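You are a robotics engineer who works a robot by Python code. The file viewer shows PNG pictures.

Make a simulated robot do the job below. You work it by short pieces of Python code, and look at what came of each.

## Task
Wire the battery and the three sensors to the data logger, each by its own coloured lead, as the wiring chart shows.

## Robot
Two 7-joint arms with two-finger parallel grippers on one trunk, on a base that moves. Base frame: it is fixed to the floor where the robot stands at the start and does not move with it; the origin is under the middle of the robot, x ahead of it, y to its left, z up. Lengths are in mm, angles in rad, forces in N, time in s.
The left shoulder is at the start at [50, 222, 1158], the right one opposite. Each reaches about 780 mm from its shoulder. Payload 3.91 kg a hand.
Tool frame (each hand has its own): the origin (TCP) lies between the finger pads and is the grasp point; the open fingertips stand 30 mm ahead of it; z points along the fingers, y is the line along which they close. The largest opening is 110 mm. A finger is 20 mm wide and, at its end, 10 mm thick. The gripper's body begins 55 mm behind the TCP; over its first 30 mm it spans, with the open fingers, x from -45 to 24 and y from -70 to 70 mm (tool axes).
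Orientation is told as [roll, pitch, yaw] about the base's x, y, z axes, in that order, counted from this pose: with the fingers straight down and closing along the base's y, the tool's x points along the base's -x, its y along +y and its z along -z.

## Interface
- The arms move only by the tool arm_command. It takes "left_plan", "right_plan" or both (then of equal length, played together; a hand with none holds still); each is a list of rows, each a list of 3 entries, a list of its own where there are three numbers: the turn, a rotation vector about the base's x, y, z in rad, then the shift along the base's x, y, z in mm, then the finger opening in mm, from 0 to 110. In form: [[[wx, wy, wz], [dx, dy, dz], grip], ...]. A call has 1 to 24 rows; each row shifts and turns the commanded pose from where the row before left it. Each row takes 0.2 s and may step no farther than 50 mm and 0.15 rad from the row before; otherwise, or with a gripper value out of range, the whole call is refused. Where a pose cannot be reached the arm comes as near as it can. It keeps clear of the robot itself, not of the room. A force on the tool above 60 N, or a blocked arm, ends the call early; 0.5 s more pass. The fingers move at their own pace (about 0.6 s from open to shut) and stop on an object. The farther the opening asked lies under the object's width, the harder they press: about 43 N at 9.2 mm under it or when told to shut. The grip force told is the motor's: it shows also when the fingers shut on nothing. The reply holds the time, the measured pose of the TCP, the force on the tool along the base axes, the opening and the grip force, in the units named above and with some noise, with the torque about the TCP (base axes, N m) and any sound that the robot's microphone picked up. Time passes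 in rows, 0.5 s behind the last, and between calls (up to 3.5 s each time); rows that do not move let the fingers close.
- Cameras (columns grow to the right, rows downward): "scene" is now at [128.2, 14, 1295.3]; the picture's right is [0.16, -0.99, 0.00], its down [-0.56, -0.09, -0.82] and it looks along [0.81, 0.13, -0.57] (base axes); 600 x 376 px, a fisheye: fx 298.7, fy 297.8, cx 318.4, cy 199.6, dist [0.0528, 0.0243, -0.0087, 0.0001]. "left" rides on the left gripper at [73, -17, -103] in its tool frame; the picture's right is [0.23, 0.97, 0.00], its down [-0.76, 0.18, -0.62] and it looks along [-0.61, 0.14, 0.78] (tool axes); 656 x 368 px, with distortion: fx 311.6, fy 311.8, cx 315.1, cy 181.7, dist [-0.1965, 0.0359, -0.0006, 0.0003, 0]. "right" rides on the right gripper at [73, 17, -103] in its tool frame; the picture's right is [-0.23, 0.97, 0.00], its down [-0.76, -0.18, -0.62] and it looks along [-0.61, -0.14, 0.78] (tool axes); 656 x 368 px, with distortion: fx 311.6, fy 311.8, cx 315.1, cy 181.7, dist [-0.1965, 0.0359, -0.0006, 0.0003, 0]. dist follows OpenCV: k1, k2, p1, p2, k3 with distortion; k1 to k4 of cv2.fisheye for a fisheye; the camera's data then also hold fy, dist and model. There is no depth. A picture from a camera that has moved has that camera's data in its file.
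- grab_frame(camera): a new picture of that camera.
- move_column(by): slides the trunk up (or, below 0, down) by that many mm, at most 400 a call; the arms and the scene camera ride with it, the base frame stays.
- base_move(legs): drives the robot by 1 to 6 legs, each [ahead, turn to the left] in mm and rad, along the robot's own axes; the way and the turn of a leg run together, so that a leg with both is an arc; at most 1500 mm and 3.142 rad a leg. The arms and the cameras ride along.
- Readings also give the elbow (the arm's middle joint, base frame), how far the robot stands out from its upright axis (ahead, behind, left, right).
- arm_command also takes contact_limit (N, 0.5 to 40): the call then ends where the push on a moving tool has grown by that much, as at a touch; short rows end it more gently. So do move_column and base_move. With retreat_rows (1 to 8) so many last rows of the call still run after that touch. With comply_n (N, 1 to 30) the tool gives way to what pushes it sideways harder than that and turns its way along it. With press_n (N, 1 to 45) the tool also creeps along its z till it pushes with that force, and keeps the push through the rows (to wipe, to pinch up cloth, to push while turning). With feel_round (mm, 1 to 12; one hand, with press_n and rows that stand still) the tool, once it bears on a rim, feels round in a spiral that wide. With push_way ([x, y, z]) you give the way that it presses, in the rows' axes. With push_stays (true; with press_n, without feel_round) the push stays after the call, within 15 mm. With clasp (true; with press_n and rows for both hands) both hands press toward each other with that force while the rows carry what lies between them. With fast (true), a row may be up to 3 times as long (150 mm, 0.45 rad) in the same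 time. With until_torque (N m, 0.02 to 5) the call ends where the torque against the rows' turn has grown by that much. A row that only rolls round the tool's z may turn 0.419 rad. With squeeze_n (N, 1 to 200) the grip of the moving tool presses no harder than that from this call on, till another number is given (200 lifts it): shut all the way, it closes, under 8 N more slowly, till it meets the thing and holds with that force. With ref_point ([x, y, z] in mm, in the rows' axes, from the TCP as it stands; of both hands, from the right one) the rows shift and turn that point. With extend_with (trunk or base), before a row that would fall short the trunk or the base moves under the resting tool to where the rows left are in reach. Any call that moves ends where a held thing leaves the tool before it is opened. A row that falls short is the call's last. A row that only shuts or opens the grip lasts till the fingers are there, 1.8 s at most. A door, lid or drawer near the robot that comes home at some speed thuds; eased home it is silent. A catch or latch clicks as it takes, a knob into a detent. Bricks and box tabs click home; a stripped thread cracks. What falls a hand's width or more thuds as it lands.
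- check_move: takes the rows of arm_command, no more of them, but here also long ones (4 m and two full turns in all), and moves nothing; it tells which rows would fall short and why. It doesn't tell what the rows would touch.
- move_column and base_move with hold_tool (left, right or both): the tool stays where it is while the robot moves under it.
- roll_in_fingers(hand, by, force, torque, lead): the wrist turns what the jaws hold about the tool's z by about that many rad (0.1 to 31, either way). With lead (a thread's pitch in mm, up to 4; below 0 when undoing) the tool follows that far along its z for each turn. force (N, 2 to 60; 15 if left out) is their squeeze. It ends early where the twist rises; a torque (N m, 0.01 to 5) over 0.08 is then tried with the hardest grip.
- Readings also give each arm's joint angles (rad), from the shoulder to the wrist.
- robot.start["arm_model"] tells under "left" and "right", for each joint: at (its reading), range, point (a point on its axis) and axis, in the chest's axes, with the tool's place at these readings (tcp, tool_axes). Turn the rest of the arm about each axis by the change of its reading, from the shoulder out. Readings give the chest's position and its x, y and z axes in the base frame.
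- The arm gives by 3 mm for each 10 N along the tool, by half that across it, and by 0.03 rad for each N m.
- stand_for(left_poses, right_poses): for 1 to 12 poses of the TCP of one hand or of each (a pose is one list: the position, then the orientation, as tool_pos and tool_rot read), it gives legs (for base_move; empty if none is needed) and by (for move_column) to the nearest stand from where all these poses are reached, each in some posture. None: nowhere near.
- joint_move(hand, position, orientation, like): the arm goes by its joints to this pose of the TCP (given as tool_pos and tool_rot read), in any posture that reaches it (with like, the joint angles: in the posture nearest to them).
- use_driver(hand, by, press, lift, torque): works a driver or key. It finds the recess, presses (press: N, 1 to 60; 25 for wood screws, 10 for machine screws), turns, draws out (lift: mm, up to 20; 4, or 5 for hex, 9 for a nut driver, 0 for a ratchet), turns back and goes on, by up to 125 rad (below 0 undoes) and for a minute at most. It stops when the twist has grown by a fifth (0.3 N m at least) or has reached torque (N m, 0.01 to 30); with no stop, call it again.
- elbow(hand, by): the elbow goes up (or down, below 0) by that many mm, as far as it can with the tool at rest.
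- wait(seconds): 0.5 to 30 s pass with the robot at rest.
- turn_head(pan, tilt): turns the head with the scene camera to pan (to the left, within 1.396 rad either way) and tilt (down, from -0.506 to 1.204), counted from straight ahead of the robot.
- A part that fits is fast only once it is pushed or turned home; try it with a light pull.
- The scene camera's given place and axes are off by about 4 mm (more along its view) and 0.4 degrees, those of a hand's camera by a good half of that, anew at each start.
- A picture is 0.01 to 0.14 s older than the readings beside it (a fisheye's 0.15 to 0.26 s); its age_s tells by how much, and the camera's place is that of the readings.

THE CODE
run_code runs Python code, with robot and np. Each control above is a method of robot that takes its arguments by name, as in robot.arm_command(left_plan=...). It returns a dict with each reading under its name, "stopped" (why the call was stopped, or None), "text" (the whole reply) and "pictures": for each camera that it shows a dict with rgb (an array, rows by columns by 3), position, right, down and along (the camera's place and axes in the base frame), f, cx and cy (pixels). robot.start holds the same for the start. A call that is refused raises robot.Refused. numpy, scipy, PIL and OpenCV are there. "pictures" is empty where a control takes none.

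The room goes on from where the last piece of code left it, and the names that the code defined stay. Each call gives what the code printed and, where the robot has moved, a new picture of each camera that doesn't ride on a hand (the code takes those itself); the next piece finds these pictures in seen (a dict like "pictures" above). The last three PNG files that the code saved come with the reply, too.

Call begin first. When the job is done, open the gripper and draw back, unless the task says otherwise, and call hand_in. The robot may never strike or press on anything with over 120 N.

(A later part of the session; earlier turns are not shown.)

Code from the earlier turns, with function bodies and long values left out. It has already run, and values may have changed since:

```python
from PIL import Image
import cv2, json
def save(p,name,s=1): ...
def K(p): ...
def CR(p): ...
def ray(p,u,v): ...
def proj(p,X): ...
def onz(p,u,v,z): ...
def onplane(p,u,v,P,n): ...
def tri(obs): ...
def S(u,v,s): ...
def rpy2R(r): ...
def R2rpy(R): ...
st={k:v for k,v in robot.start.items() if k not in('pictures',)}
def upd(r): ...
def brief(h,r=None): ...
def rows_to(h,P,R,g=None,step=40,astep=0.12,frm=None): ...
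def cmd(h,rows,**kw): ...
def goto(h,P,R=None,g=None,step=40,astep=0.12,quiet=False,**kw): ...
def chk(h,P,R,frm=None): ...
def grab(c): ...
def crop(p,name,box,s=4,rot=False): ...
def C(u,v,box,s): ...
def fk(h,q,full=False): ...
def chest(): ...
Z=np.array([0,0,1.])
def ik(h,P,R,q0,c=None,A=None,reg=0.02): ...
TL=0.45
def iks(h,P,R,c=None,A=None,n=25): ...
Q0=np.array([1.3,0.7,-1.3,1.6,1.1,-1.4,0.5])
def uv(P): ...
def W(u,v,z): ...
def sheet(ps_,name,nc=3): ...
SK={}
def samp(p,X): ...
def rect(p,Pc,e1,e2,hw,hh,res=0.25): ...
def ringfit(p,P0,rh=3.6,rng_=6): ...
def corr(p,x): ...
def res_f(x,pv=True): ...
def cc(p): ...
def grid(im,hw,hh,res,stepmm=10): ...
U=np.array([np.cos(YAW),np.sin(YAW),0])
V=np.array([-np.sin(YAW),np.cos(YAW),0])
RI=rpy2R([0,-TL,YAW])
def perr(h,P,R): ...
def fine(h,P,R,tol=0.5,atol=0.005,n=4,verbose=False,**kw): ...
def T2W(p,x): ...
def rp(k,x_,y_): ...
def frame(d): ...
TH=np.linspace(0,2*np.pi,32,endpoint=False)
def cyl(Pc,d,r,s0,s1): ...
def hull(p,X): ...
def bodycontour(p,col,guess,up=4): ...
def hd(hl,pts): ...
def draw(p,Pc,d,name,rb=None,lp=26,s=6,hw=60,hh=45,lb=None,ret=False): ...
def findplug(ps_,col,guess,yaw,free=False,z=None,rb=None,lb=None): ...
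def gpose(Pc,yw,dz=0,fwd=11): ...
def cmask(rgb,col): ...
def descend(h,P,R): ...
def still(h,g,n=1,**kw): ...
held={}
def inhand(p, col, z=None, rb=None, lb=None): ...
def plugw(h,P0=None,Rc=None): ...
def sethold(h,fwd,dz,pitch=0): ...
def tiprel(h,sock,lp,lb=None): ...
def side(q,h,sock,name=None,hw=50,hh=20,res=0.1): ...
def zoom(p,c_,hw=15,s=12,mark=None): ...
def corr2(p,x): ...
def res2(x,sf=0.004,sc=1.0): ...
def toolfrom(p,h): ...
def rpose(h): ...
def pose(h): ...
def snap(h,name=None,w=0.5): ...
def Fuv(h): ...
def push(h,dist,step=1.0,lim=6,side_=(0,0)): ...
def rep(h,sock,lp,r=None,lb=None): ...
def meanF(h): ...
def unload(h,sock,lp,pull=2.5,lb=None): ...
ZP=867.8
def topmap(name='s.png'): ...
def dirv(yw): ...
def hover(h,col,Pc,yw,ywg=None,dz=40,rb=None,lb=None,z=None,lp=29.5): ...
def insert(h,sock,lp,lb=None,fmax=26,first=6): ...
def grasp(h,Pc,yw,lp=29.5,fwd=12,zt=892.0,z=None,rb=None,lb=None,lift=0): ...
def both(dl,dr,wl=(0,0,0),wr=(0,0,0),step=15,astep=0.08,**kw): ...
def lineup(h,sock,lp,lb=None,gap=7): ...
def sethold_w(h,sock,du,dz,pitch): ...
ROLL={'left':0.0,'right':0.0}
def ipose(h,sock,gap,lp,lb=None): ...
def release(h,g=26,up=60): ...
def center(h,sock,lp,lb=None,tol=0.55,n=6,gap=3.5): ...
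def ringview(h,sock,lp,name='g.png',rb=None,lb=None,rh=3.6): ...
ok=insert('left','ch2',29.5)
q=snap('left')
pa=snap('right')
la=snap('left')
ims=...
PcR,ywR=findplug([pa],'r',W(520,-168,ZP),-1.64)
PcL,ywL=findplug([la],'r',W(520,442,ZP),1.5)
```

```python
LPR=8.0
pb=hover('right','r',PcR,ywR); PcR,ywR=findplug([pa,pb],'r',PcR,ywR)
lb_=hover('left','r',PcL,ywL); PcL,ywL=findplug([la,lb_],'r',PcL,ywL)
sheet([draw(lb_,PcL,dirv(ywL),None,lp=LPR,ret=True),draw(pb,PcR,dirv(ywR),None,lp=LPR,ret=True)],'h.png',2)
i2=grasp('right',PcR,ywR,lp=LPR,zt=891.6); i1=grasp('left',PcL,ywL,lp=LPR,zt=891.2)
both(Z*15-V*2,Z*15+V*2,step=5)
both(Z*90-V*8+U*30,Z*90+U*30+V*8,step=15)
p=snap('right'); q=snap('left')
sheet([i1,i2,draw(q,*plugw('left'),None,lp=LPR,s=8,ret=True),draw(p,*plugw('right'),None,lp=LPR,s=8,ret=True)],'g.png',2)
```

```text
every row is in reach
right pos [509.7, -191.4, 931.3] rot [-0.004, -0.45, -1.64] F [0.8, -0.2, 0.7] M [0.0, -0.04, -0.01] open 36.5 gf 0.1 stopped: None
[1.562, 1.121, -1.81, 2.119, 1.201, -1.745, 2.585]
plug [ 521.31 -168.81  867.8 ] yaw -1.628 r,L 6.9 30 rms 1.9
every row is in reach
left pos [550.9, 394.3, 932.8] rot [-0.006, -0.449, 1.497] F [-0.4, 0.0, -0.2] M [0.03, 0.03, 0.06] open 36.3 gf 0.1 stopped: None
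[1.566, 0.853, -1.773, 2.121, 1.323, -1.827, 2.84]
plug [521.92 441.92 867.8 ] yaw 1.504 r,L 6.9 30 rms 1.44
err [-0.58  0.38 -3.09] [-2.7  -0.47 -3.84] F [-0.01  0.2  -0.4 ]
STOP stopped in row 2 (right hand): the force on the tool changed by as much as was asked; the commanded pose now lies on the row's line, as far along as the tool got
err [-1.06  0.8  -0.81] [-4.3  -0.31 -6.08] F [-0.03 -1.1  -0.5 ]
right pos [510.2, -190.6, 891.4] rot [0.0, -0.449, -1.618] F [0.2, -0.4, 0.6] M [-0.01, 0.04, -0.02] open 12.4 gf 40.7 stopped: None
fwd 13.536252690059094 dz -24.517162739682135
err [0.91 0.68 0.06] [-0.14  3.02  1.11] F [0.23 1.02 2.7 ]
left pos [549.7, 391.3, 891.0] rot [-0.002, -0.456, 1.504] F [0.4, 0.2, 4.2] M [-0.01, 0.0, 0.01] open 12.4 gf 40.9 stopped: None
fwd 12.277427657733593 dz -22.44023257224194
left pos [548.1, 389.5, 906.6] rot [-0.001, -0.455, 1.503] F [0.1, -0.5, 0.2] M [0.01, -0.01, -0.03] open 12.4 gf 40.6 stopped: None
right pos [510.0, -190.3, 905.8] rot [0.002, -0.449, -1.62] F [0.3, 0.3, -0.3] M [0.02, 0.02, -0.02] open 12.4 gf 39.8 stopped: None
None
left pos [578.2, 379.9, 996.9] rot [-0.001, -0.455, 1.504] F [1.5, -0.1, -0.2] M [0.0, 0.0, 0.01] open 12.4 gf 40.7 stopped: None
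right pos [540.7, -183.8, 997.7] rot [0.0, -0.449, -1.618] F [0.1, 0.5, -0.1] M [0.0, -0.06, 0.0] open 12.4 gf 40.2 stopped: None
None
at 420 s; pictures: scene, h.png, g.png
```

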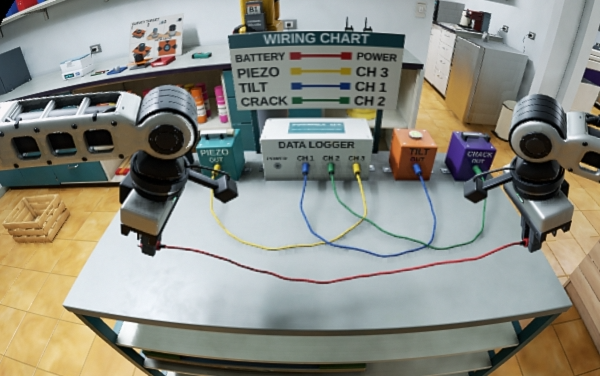

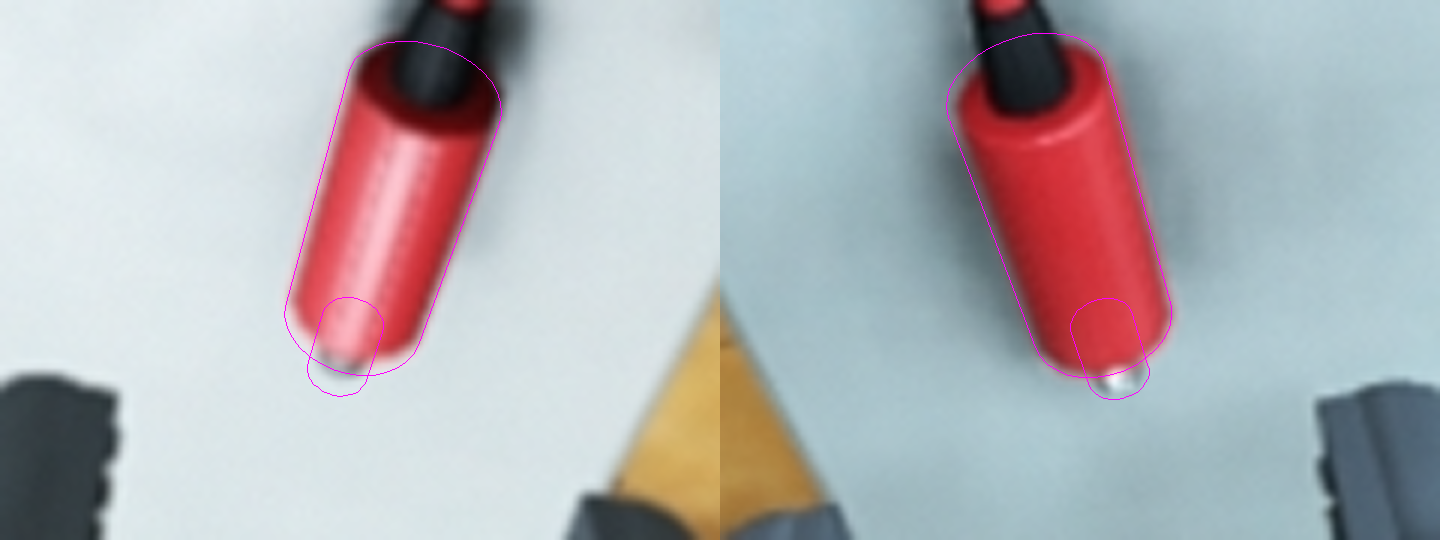

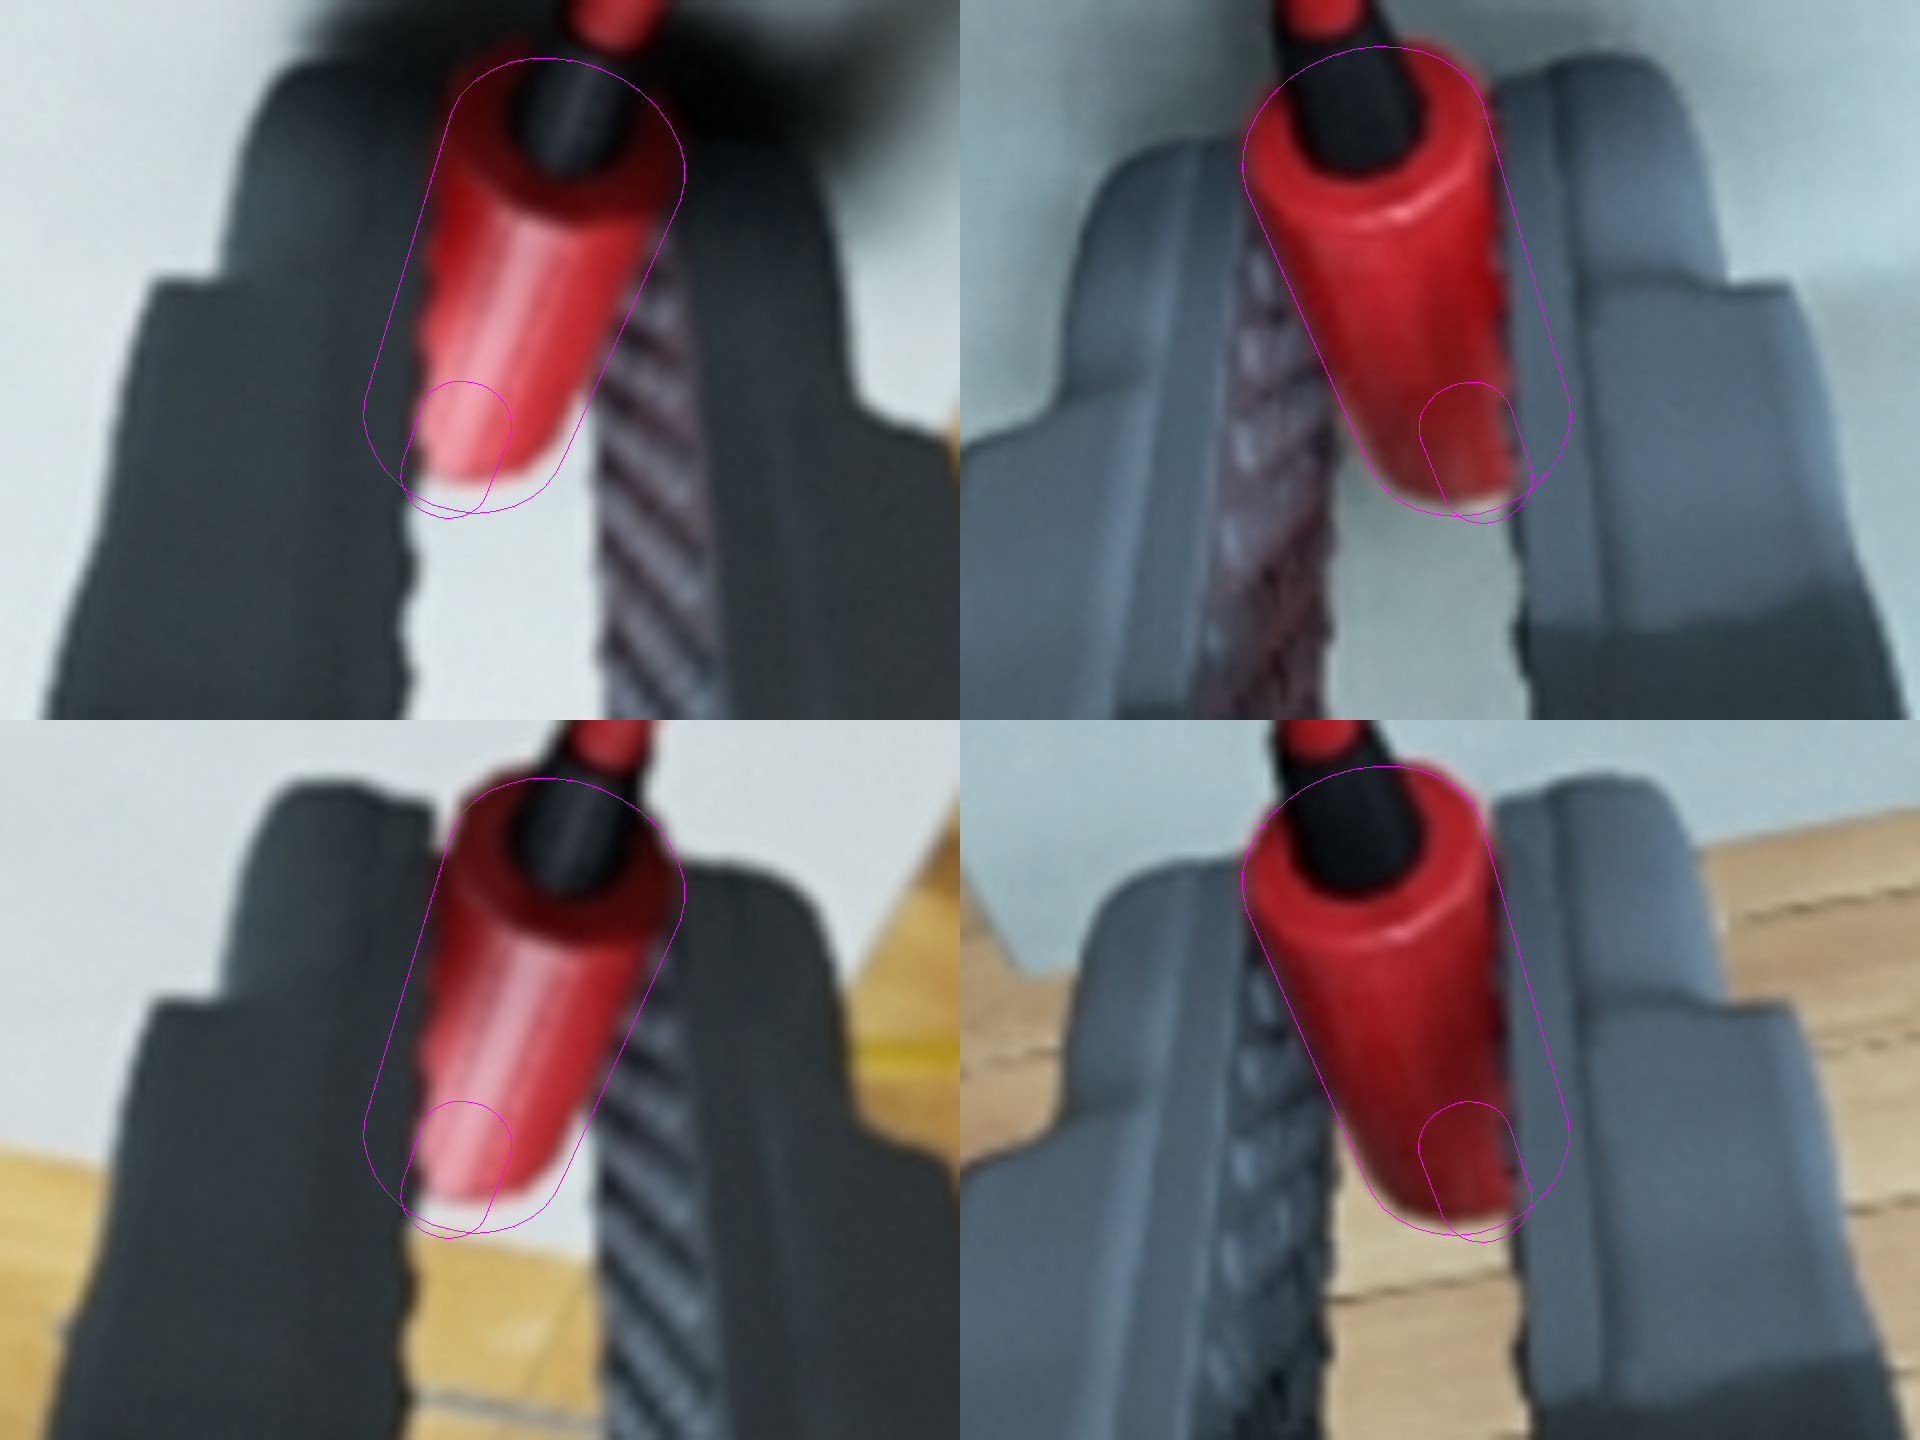

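```python
P0,Rc=pose('left'); c_,d=held['left']; held['left']=(c_+Rc.T@(-Z*1.3),d)
PL,RL_=ipose('left','bat',30,LPR)
ywS=-1.3; PR,RR_=gpose(W(580,225,ZP),ywS,0,13.5); PR[2]=892.8
print(chk('left',PL+50*Z,RL_),chk('right',PR+60*Z,RR_))
print(ik('right',PR,RR_,Q0), ik('left',PR,RR_,Q0), ik('left',*ipose('left','bat',-16,LPR),Q0))
dl,wl=perr('left',PL+50*Z,RL_); dr,wr=perr('right',PR+75*Z,RR_)
print(uv(dl),wl,uv(dr),wr)
pl0=pose('left')[0]; pr0=pose('right')[0]
print([round(np.linalg.norm(pl0+dl*s_-pr0-dr*s_)) for s_ in np.linspace(0,1,6)])
```

```text
every row is in reach right hand would fall short: row 3 (row 3: the arm would meet the other arm; short by 47.0 mm and 0.035 rad; the last pose is in reach with the trunk moved by -250.0 mm; with extend_with the robot looks for a place from which the rows are in reach)
(array([ 1.51, -0.22, -1.84,  1.23,  1.4 , -1.72,  2.69]), np.float64(0.007666142214589327), np.float64(0.18025842942643777)) (array([ 1.14,  0.7 , -1.38,  1.95,  1.24, -1.15, -0.01]), np.float64(0.0007672850233844888), np.float64(0.5591946484078636)) (array([ 1.32,  0.55, -1.03,  0.54,  1.14, -1.13, -0.07]), np.float64(0.004023380680250224), np.float64(0.5053719586407939))
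[241.65 159.52 -17.92] [ 0.    0.   -1.57] [ 23.61 384.56 -29.64] [-0.    0.    0.32]
[566, 523, 484, 450, 423, 405]
at 420 s; pictures: scene
```

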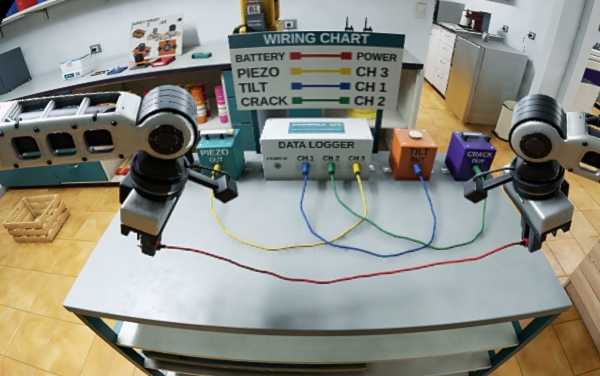

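```python
n=20
t_=robot.check_move(left_plan=[[(wl/n).tolist(),(dl/n).tolist(),0]]*n,right_plan=[[(wr/n).tolist(),(dr/n).tolist(),0]]*n)['text']; print(t_)
if t_.startswith('every'):
    both(dl,dr,wl,wr,step=20,astep=0.09)
s_=grab('scene'); crop(s_,'s.png',(40,100,500,340),4)
```

```text
every row is in reach
left pos [831.0, 520.0, 977.8] rot [-0.002, -0.45, -0.062] F [-0.4, -0.7, 0.6] M [0.03, 0.0, 0.02] open 12.4 gf 40.5 stopped: None
right pos [589.2, 197.7, 965.7] rot [0.006, -0.447, -1.309] F [-0.6, -0.7, 0.3] M [-0.02, 0.01, -0.02] open 12.4 gf 39.7 stopped: None
None
at 424 s; pictures: scene, s.png
```

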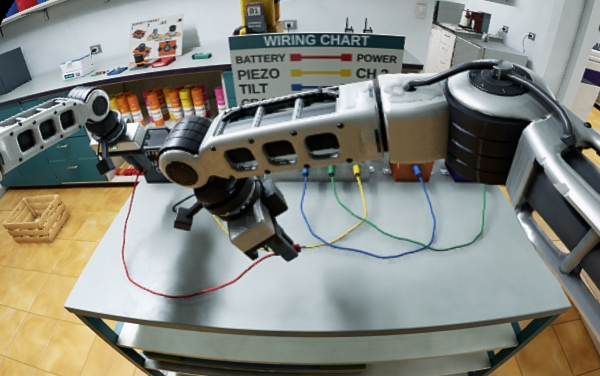

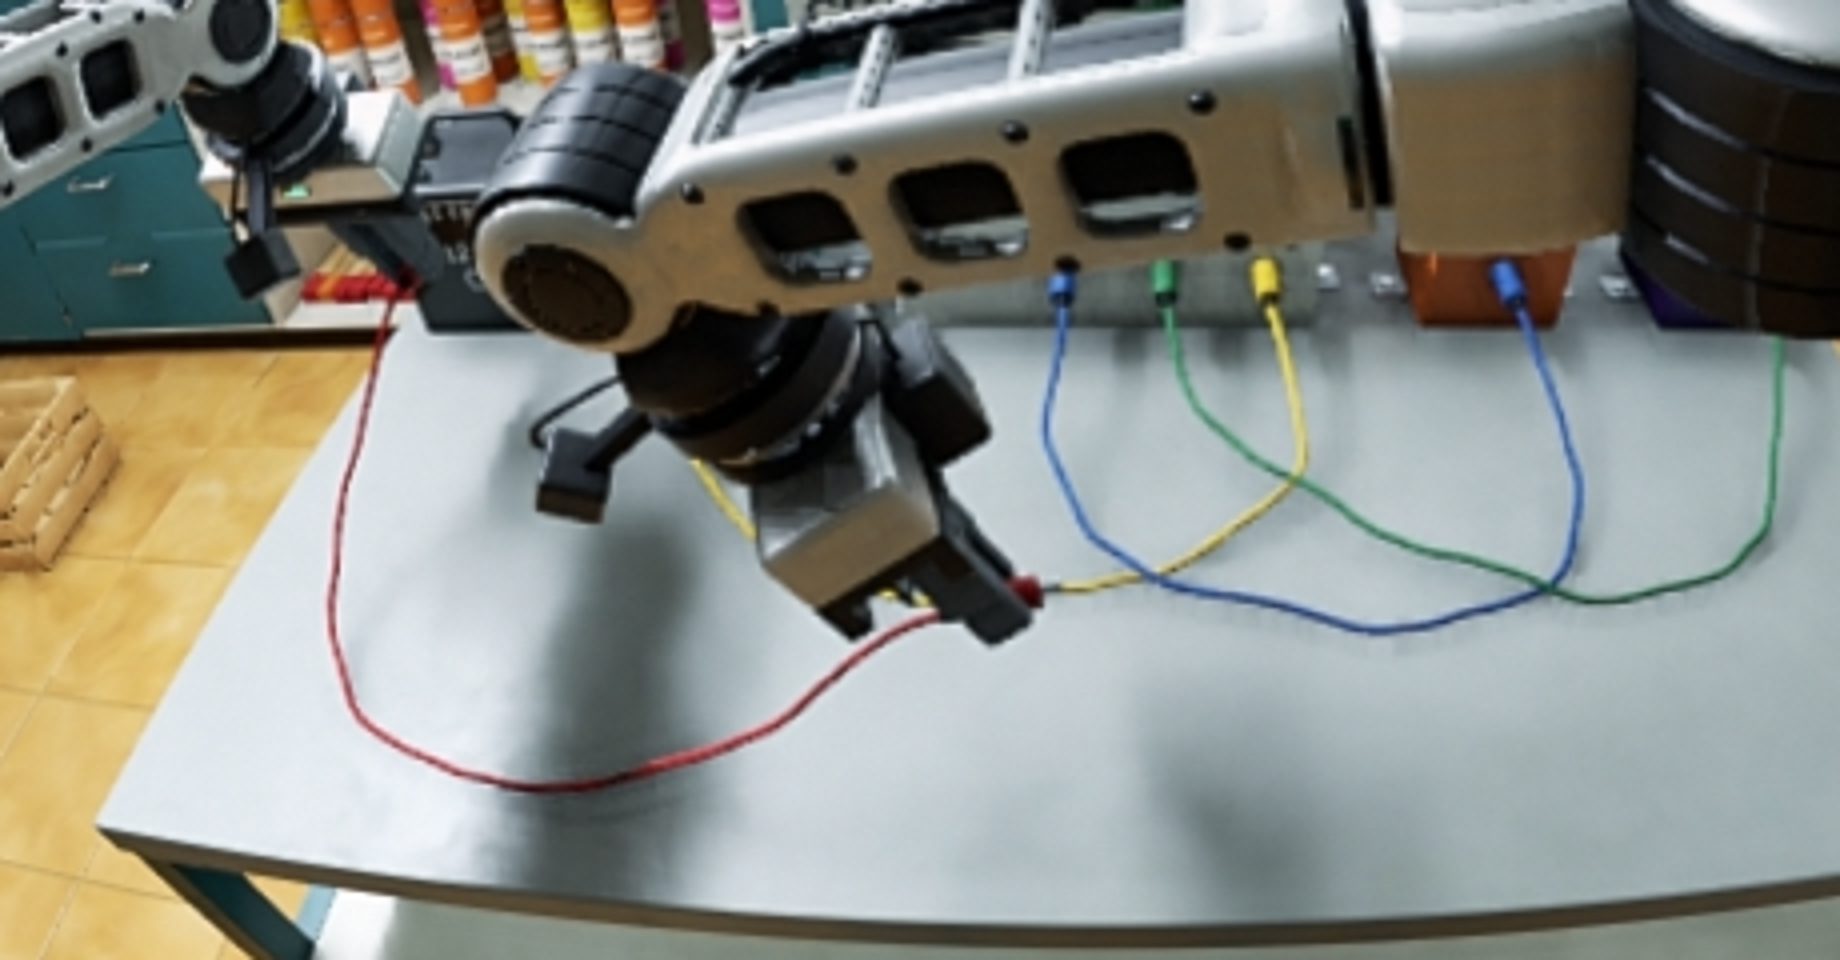

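```python
goto('right',PR+25*Z,RR_,step=12)
goto('left',PL,RL_,step=12)
lineup('left','bat',LPR,gap=6)
ringview('left','bat',LPR,rh=3.1)
```

```text
right pos [590.9, 199.5, 917.7] rot [0.003, -0.455, -1.299] F [-0.4, 0.4, 0.3] M [0.0, 0.01, -0.01] open 12.4 gf 40.3 stopped: None
left pos [831.8, 523.6, 928.7] rot [0.0, -0.458, -0.068] F [-0.5, -0.2, -0.5] M [-0.02, 0.02, -0.01] open 12.4 gf 40.5 stopped: None
tip [-6.17  1.08  0.43] ang [1.13 3.58] F [0.08 0.31 0.6 ] M [0.02, 0.02, -0.02] open 12.4 []
at 430 s; pictures: scene, g.png
```

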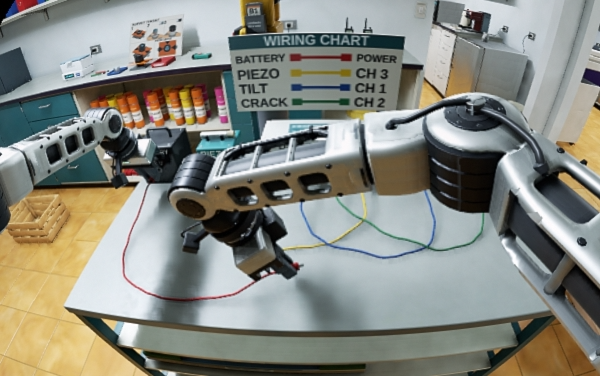

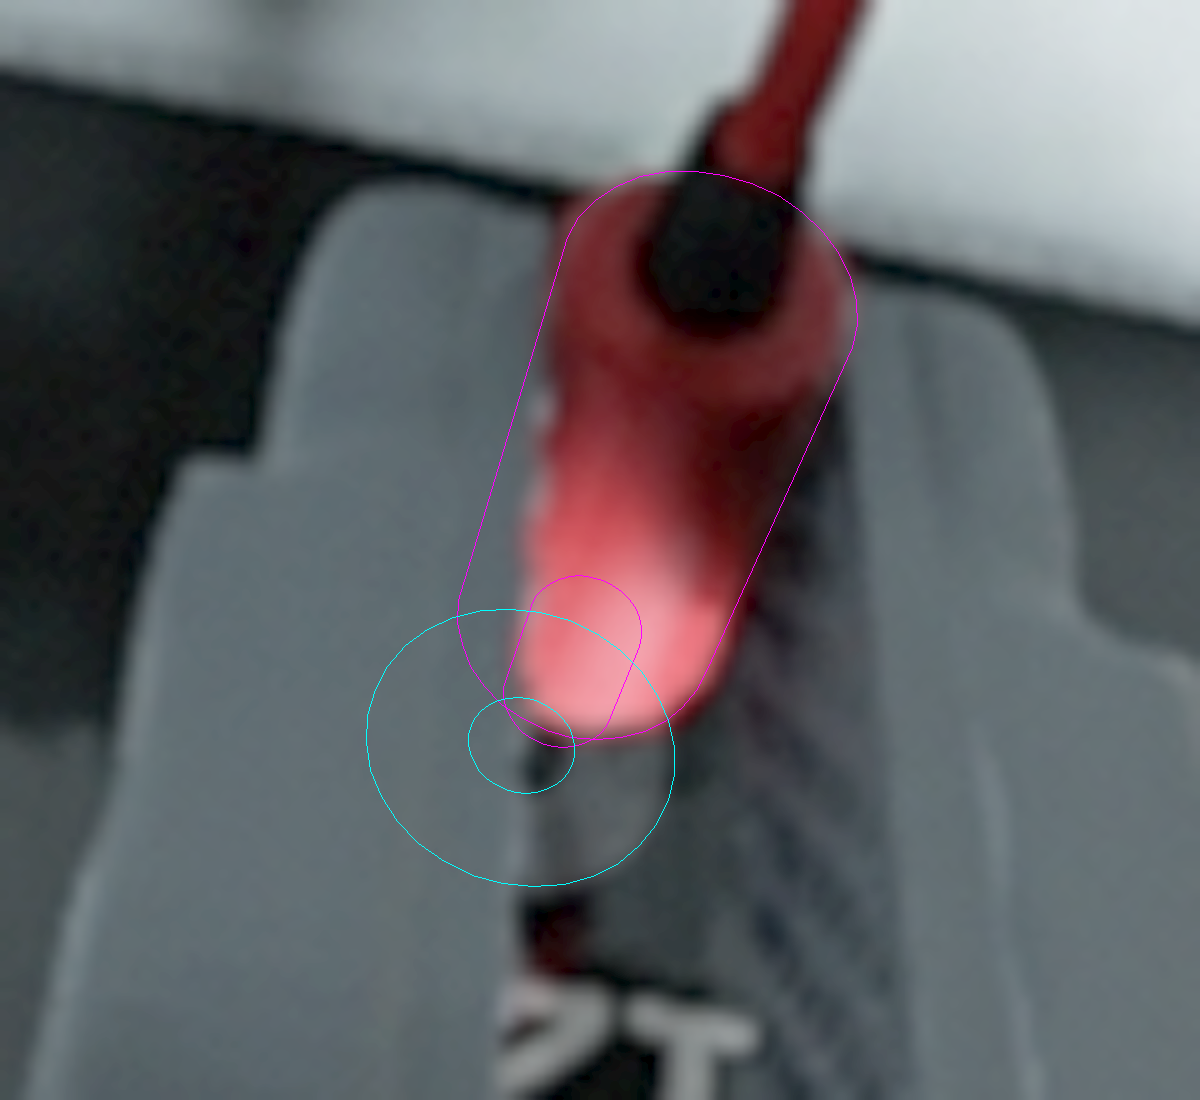

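```python
SK['bat']=SK['bat']-0.2*V
center('left','bat',LPR,gap=3,tol=0.5)
t,a=tiprel('left','bat',LPR)
r=push('left',4-t[0],0.7,5,(-t[1]*0.7,-t[2]*0.7)); rep('left','bat',LPR,r)
ringview('left','bat',LPR,rh=3.1)
```

```text
tip [-4.2  -0.19 -0.12] ang [1.07 1.91] F [-0.17  0.99  0.8 ] M [0.0, 0.01, 0.04] open 12.4 []
tip [2.71 0.84 0.64] ang [-0.75 -3.32] F [-2.18 -0.35 -1.6 ] M [-0.03, 0.12, 0.01] open 12.4 []
at 434 s; pictures: scene, g.png
```

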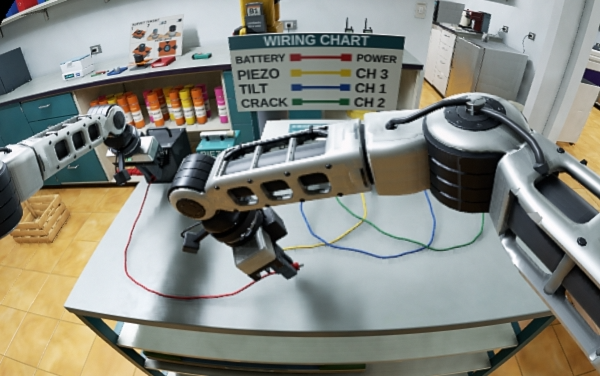

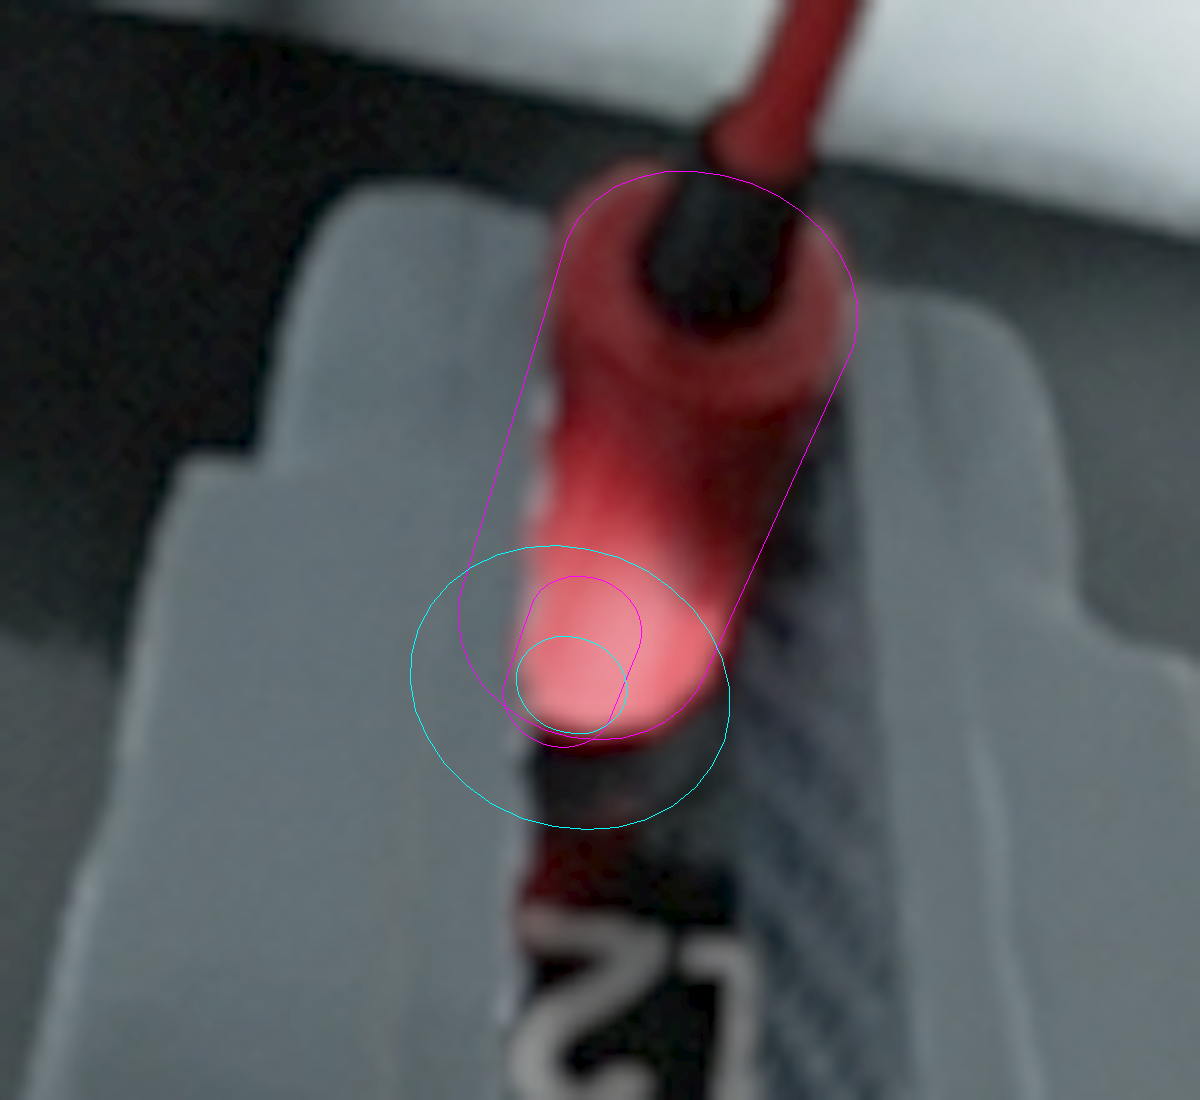

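```python
def seat(h,sock,lp,fmax=22):
    snapd=False
    for i in range(10):
        f=Fuv(h); sd=np.clip(f[1:]*0.2,-0.6,0.6)
        if (snapd and f[0]<-13) or f[0]<-fmax: break
        r=push(h,2.1,0.7,12,sd); rep(h,sock,lp,r)
        if r.get('heard'): snapd=snapd or 'snap' in str(r['heard']) or 'click' in str(r['heard'])
    return snapd
ok=seat('left','bat',LPR); print(ok)
ringview('left','bat',LPR,rh=3.1)
```

```text
tip [3.19 1.02 0.02] ang [-3.26 -8.58] F [-5.39 -1.87  0.1 ] M [-0.02, 0.16, -0.09] open 12.4 []
tip [ 4.43 -0.52 -0.22] ang [-0.86 -6.85] F [-7.69 -0.42  2.2 ] M [-0.02, 0.11, -0.03] open 12.4 []
tip [ 4.29 -0.14  0.04] ang [  0.15 -12.66] F [-10.52  -1.52   0.3 ] M [-0.05, 0.23, -0.06] open 12.4 []
tip [8.05 0.57 0.54] ang [  0.12 -12.7 ] F [-9.51 -0.15 -0.4 ] M [0.01, 0.19, -0.03] open 12.4 []
tip [ 9.27  0.23 -0.96] ang [ -0.71 -14.04] F [-11.41  -1.68   0.5 ] M [-0.01, 0.24, -0.04] open 12.4 ['heard: snap']
tip [ 9.34  0.26 -0.98] ang [ -1.38 -15.59] F [-13.67  -0.93   2.  ] M [-0.01, 0.25, -0.09] open 12.4 []
True
at 440 s; pictures: scene, g.png
```

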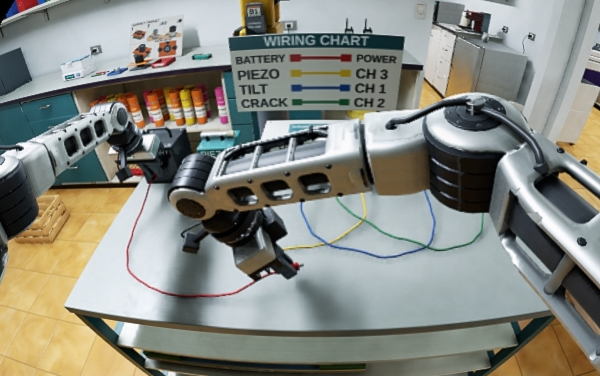

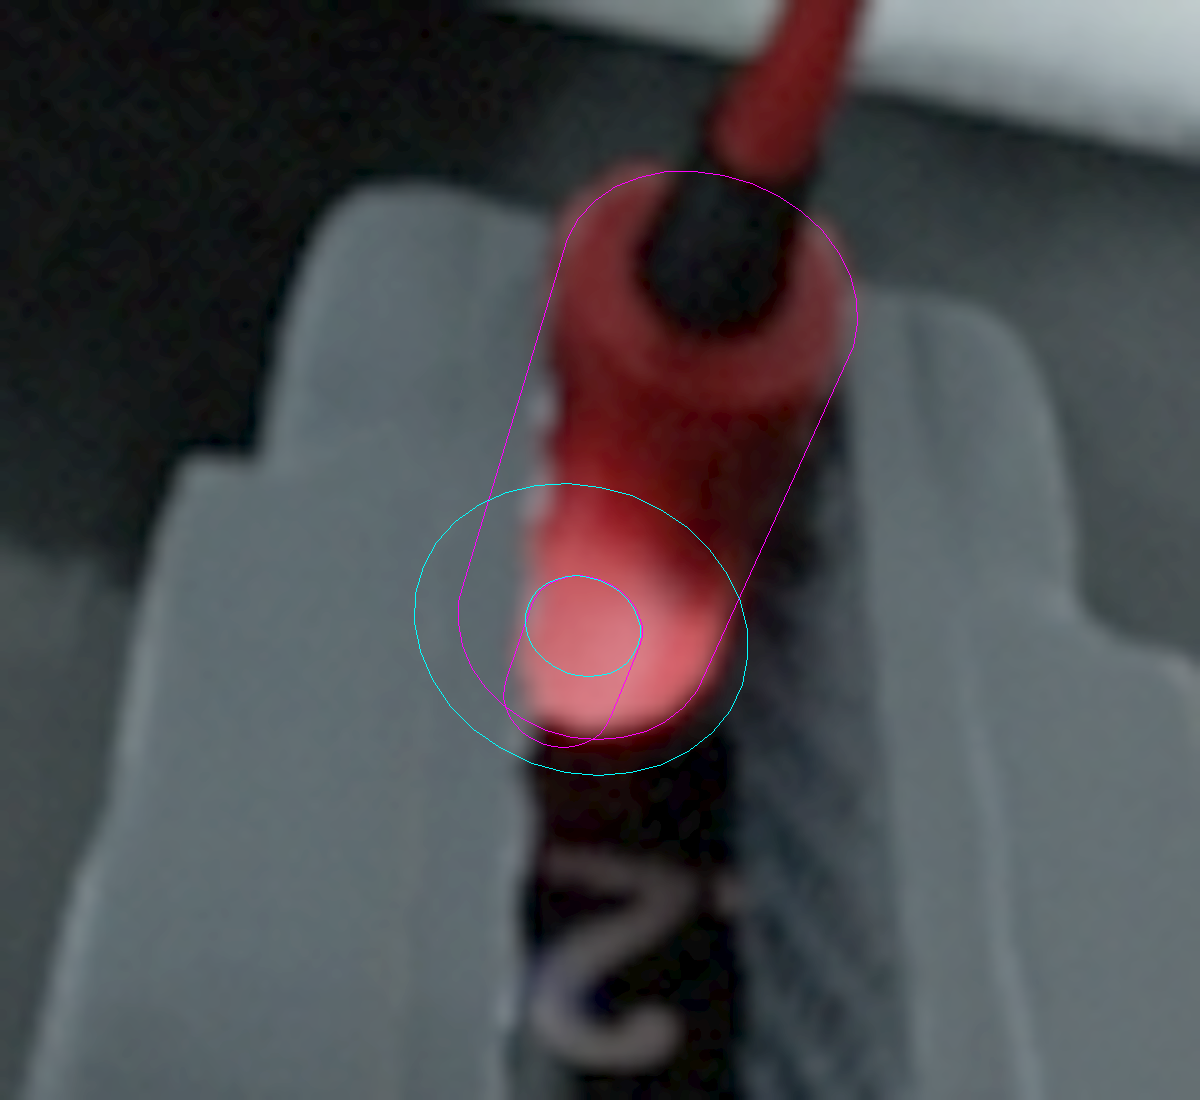

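```python
r=push('left',1.5,0.75,10); rep('left','bat',LPR,r)
unload('left','bat',LPR,pull=2.0); release('left')
q=snap('left'); save(q,'l.png',2)
goto('right',PR+6*Z,RR_,step=8,quiet=True)
r=goto('right',PR-2*Z,RR_,step=1.5,contact_limit=2.5)
r=cmd('right',[[[0,0,0],[0,0,0],a] for a in(10,14,18,24,30,36,36)]); print(r.get('heard'))
cmd('right',[[[0,0,0],[0,0,5],36]]*3+[[[0,0,0],[0,0,15],36]]*3); brief('right')
p=snap('right'); save(p,'r.png',2)
```

```text
tip [ 9.98  0.63 -0.42] ang [ -1.22 -19.45] F [-18.54  -1.46   1.8 ] M [-0.01, 0.34, -0.1] open 12.4 []
tip [10.04  0.35  0.76] ang [2.76 1.97] F [2.99 1.71 0.1 ] M [0.07, -0.05, 0.06] open 12.4 []
None 26.0 [-0.26  0.88 -0.1 ]
left pos [830.8, 523.7, 990.0] rot [0.006, -0.459, -0.068] F [-0.3, -0.4, -0.3] M [-0.02, 0.01, 0.01] open 26.0 gf 0.1 stopped: None
STOP stopped in row 6 (right hand): the force on the tool changed by as much as was asked; the commanded pose now lies on the row's line, as far along as the tool got
right pos [592.1, 198.5, 892.1] rot [-0.003, -0.446, -1.305] F [-0.1, -1.0, 0.1] M [0.03, 0.01, -0.01] open 12.4 gf 40.2 stopped: stopped in row 6 (right hand): the force on the tool changed by as much as was asked; the commanded pose now lies on the row's line, as far along as the tool got
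None
right pos [591.3, 198.4, 953.3] rot [-0.001, -0.446, -1.305] F [-0.4, -0.1, 0.3] M [0.0, 0.0, 0.03] open 35.7 gf 0.1 stopped: None
at 456 s; pictures: scene, l.png, r.png
```

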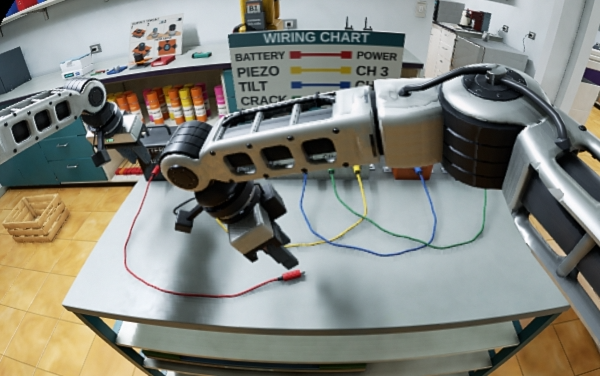

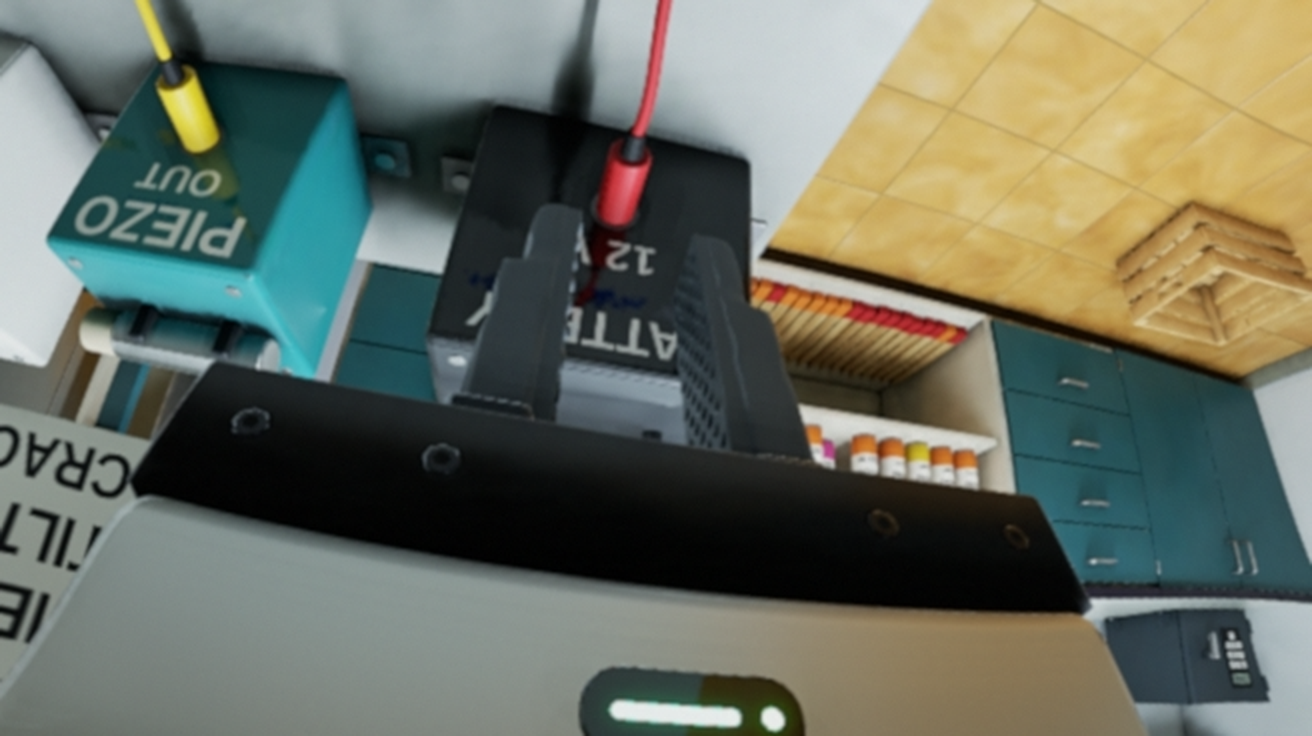

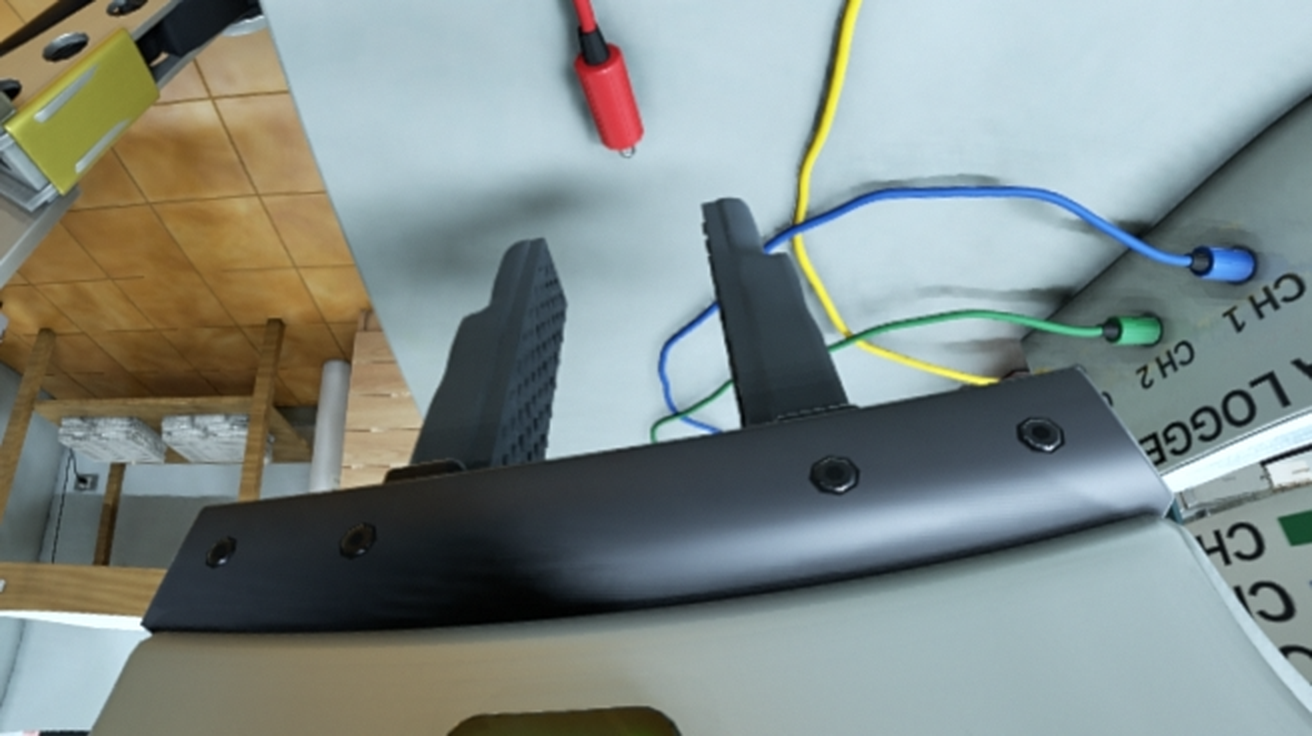

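```python
PcR,ywR=findplug([p],'r',W(580,225,ZP),-1.3)
goto('right',W(600,100,1020),rpy2R([0,-TL,-1.0]),quiet=True); goto('right',W(650,-120,1020),RI)
goto('left',W(720,520,1020),RI,g=36,quiet=True)
goto('left',W(610,260,1000),rpy2R([0,-TL,-0.1]),quiet=True)
goto('left',W(585,228,960),rpy2R([0,-TL,-0.1])); print(st['left_joint angles'])
la=snap('left'); PcL,ywL=findplug([la],'r',PcR,ywR)
lb_=hover('left','r',PcL,ywL); PcL,ywL=findplug([la,lb_],'r',PcL,ywL)
sheet([draw(la,PcL,dirv(ywL),None,lp=LPR,ret=True),draw(lb_,PcL,dirv(ywL),None,lp=LPR,ret=True)],'h.png',2)
```

```text
plug [581.94 223.37 867.8 ] yaw -1.281 r,L 6.9 30 rms 1.29
right pos [641.1, -161.2, 1021.0] rot [0.005, -0.444, -0.07] F [-0.3, 0.5, 0.9] M [-0.04, -0.01, -0.02] open 35.7 gf 0.2 stopped: None
left pos [599.0, 187.3, 958.1] rot [0.002, -0.451, -0.105] F [1.0, -0.8, 0.1] M [0.01, -0.01, 0.02] open 36.1 gf 0.0 stopped: None
[1.808, 0.419, -1.906, 2.042, 1.19, -1.286, 1.681]
plug [580.75 224.41 867.8 ] yaw -1.293 r,L 6.9 30 rms 0.21
every row is in reach
left pos [592.7, 196.2, 930.4] rot [-0.007, -0.445, -1.295] F [0.6, 0.5, -0.9] M [0.02, -0.03, 0.01] open 36.1 gf 0.0 stopped: None
[1.747, 0.661, -1.957, 1.969, 1.571, -0.817, 0.066]
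plug [581.09 224.48 867.8 ] yaw -1.295 r,L 6.9 30 rms 1.19
at 468 s; pictures: scene, h.png
```

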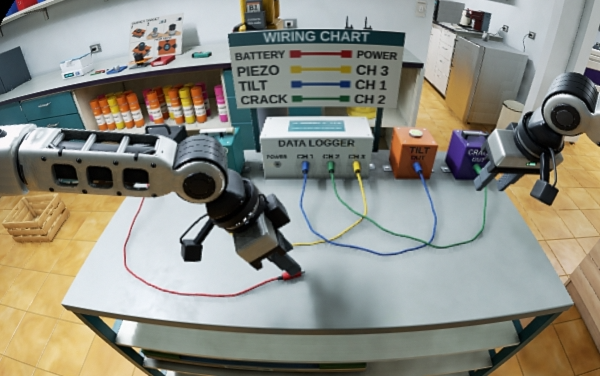

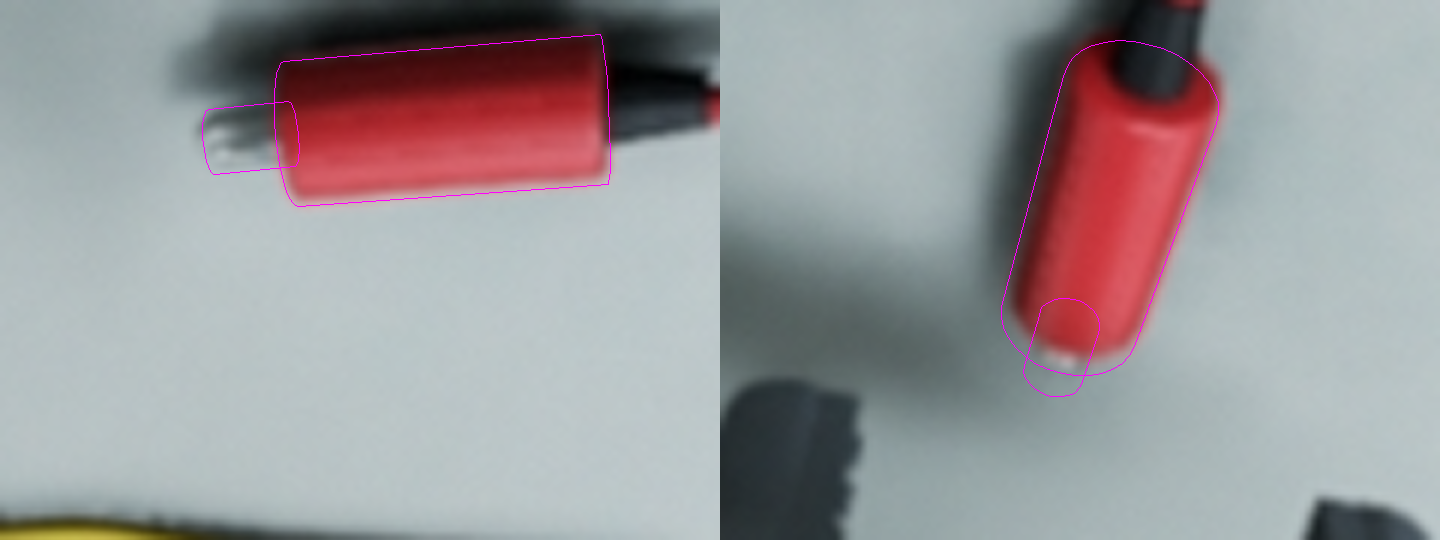

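```python
i1=grasp('left',PcL,ywL,lp=LPR,zt=891.0,z=866.6)
cmd('left',[[[0,0,0],[0,0,5],0]]*3+[[[0,0,0],[0,0,20],0]]*4); brief('left')
PL,RL_=ipose('left','pow',30,LPR)
goto('left',PL+55*Z,RL_,step=15,astep=0.08); goto('left',PL,RL_,step=12)
lineup('left','pow',LPR,gap=6)
Rv=rpy2R([0,-0.62,1.05]); Pv=W(745,130,958); print(chk('right',Pv,Rv))
goto('right',W(700,20,1010),rpy2R([0,-0.6,0.6]),g=110,quiet=True); goto('right',Pv,Rv)
q=snap('right'); side(q,'left','pow','r2.png'); save(q,'r.png',2)
ringview('left','pow',LPR,rh=3.1); rep('left','pow',LPR)
```

```text
err [0.82 0.81 0.38] [0.45 2.57 1.58] F [-0.13  0.39  2.3 ]
left pos [591.7, 195.8, 891.5] rot [0.002, -0.45, -1.296] F [-0.7, -1.0, -0.6] M [0.01, 0.01, -0.01] open 12.6 gf 43.1 stopped: None
fwd 11.63210933824918 dz -23.96940681043509
left pos [592.1, 196.3, 986.1] rot [0.001, -0.451, -1.296] F [-0.6, -0.4, 0.0] M [-0.01, 0.0, -0.01] open 12.6 gf 42.8 stopped: None
left pos [808.3, 220.3, 982.9] rot [-0.003, -0.449, -0.065] F [-0.6, 0.1, -0.1] M [0.01, 0.02, 0.01] open 12.6 gf 43.5 stopped: None
left pos [811.9, 217.1, 929.5] rot [0.006, -0.447, -0.072] F [0.0, -0.7, -0.6] M [0.0, -0.01, -0.01] open 12.6 gf 43.7 stopped: None
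tip [-5.69  0.15 -0.6 ] ang [-0.83  5.19] F [-0.15  0.69  0.2 ] M [0.02, -0.01, -0.01] open 12.6 []
every row is in reach
right pos [751.6, 76.6, 958.7] rot [-0.003, -0.621, 1.05] F [1.3, -1.1, 0.6] M [0.01, 0.0, 0.02] open 109.8 gf 0.1 stopped: None
tip [-4.88 -0.21 -0.4 ] ang [0.06 3.78] F [ 0.55 -0.66 -1.6 ] M [-0.02, 0.01, 0.0] open 12.6 []
at 488 s; pictures: scene, r2.png, r.png, g.png
```

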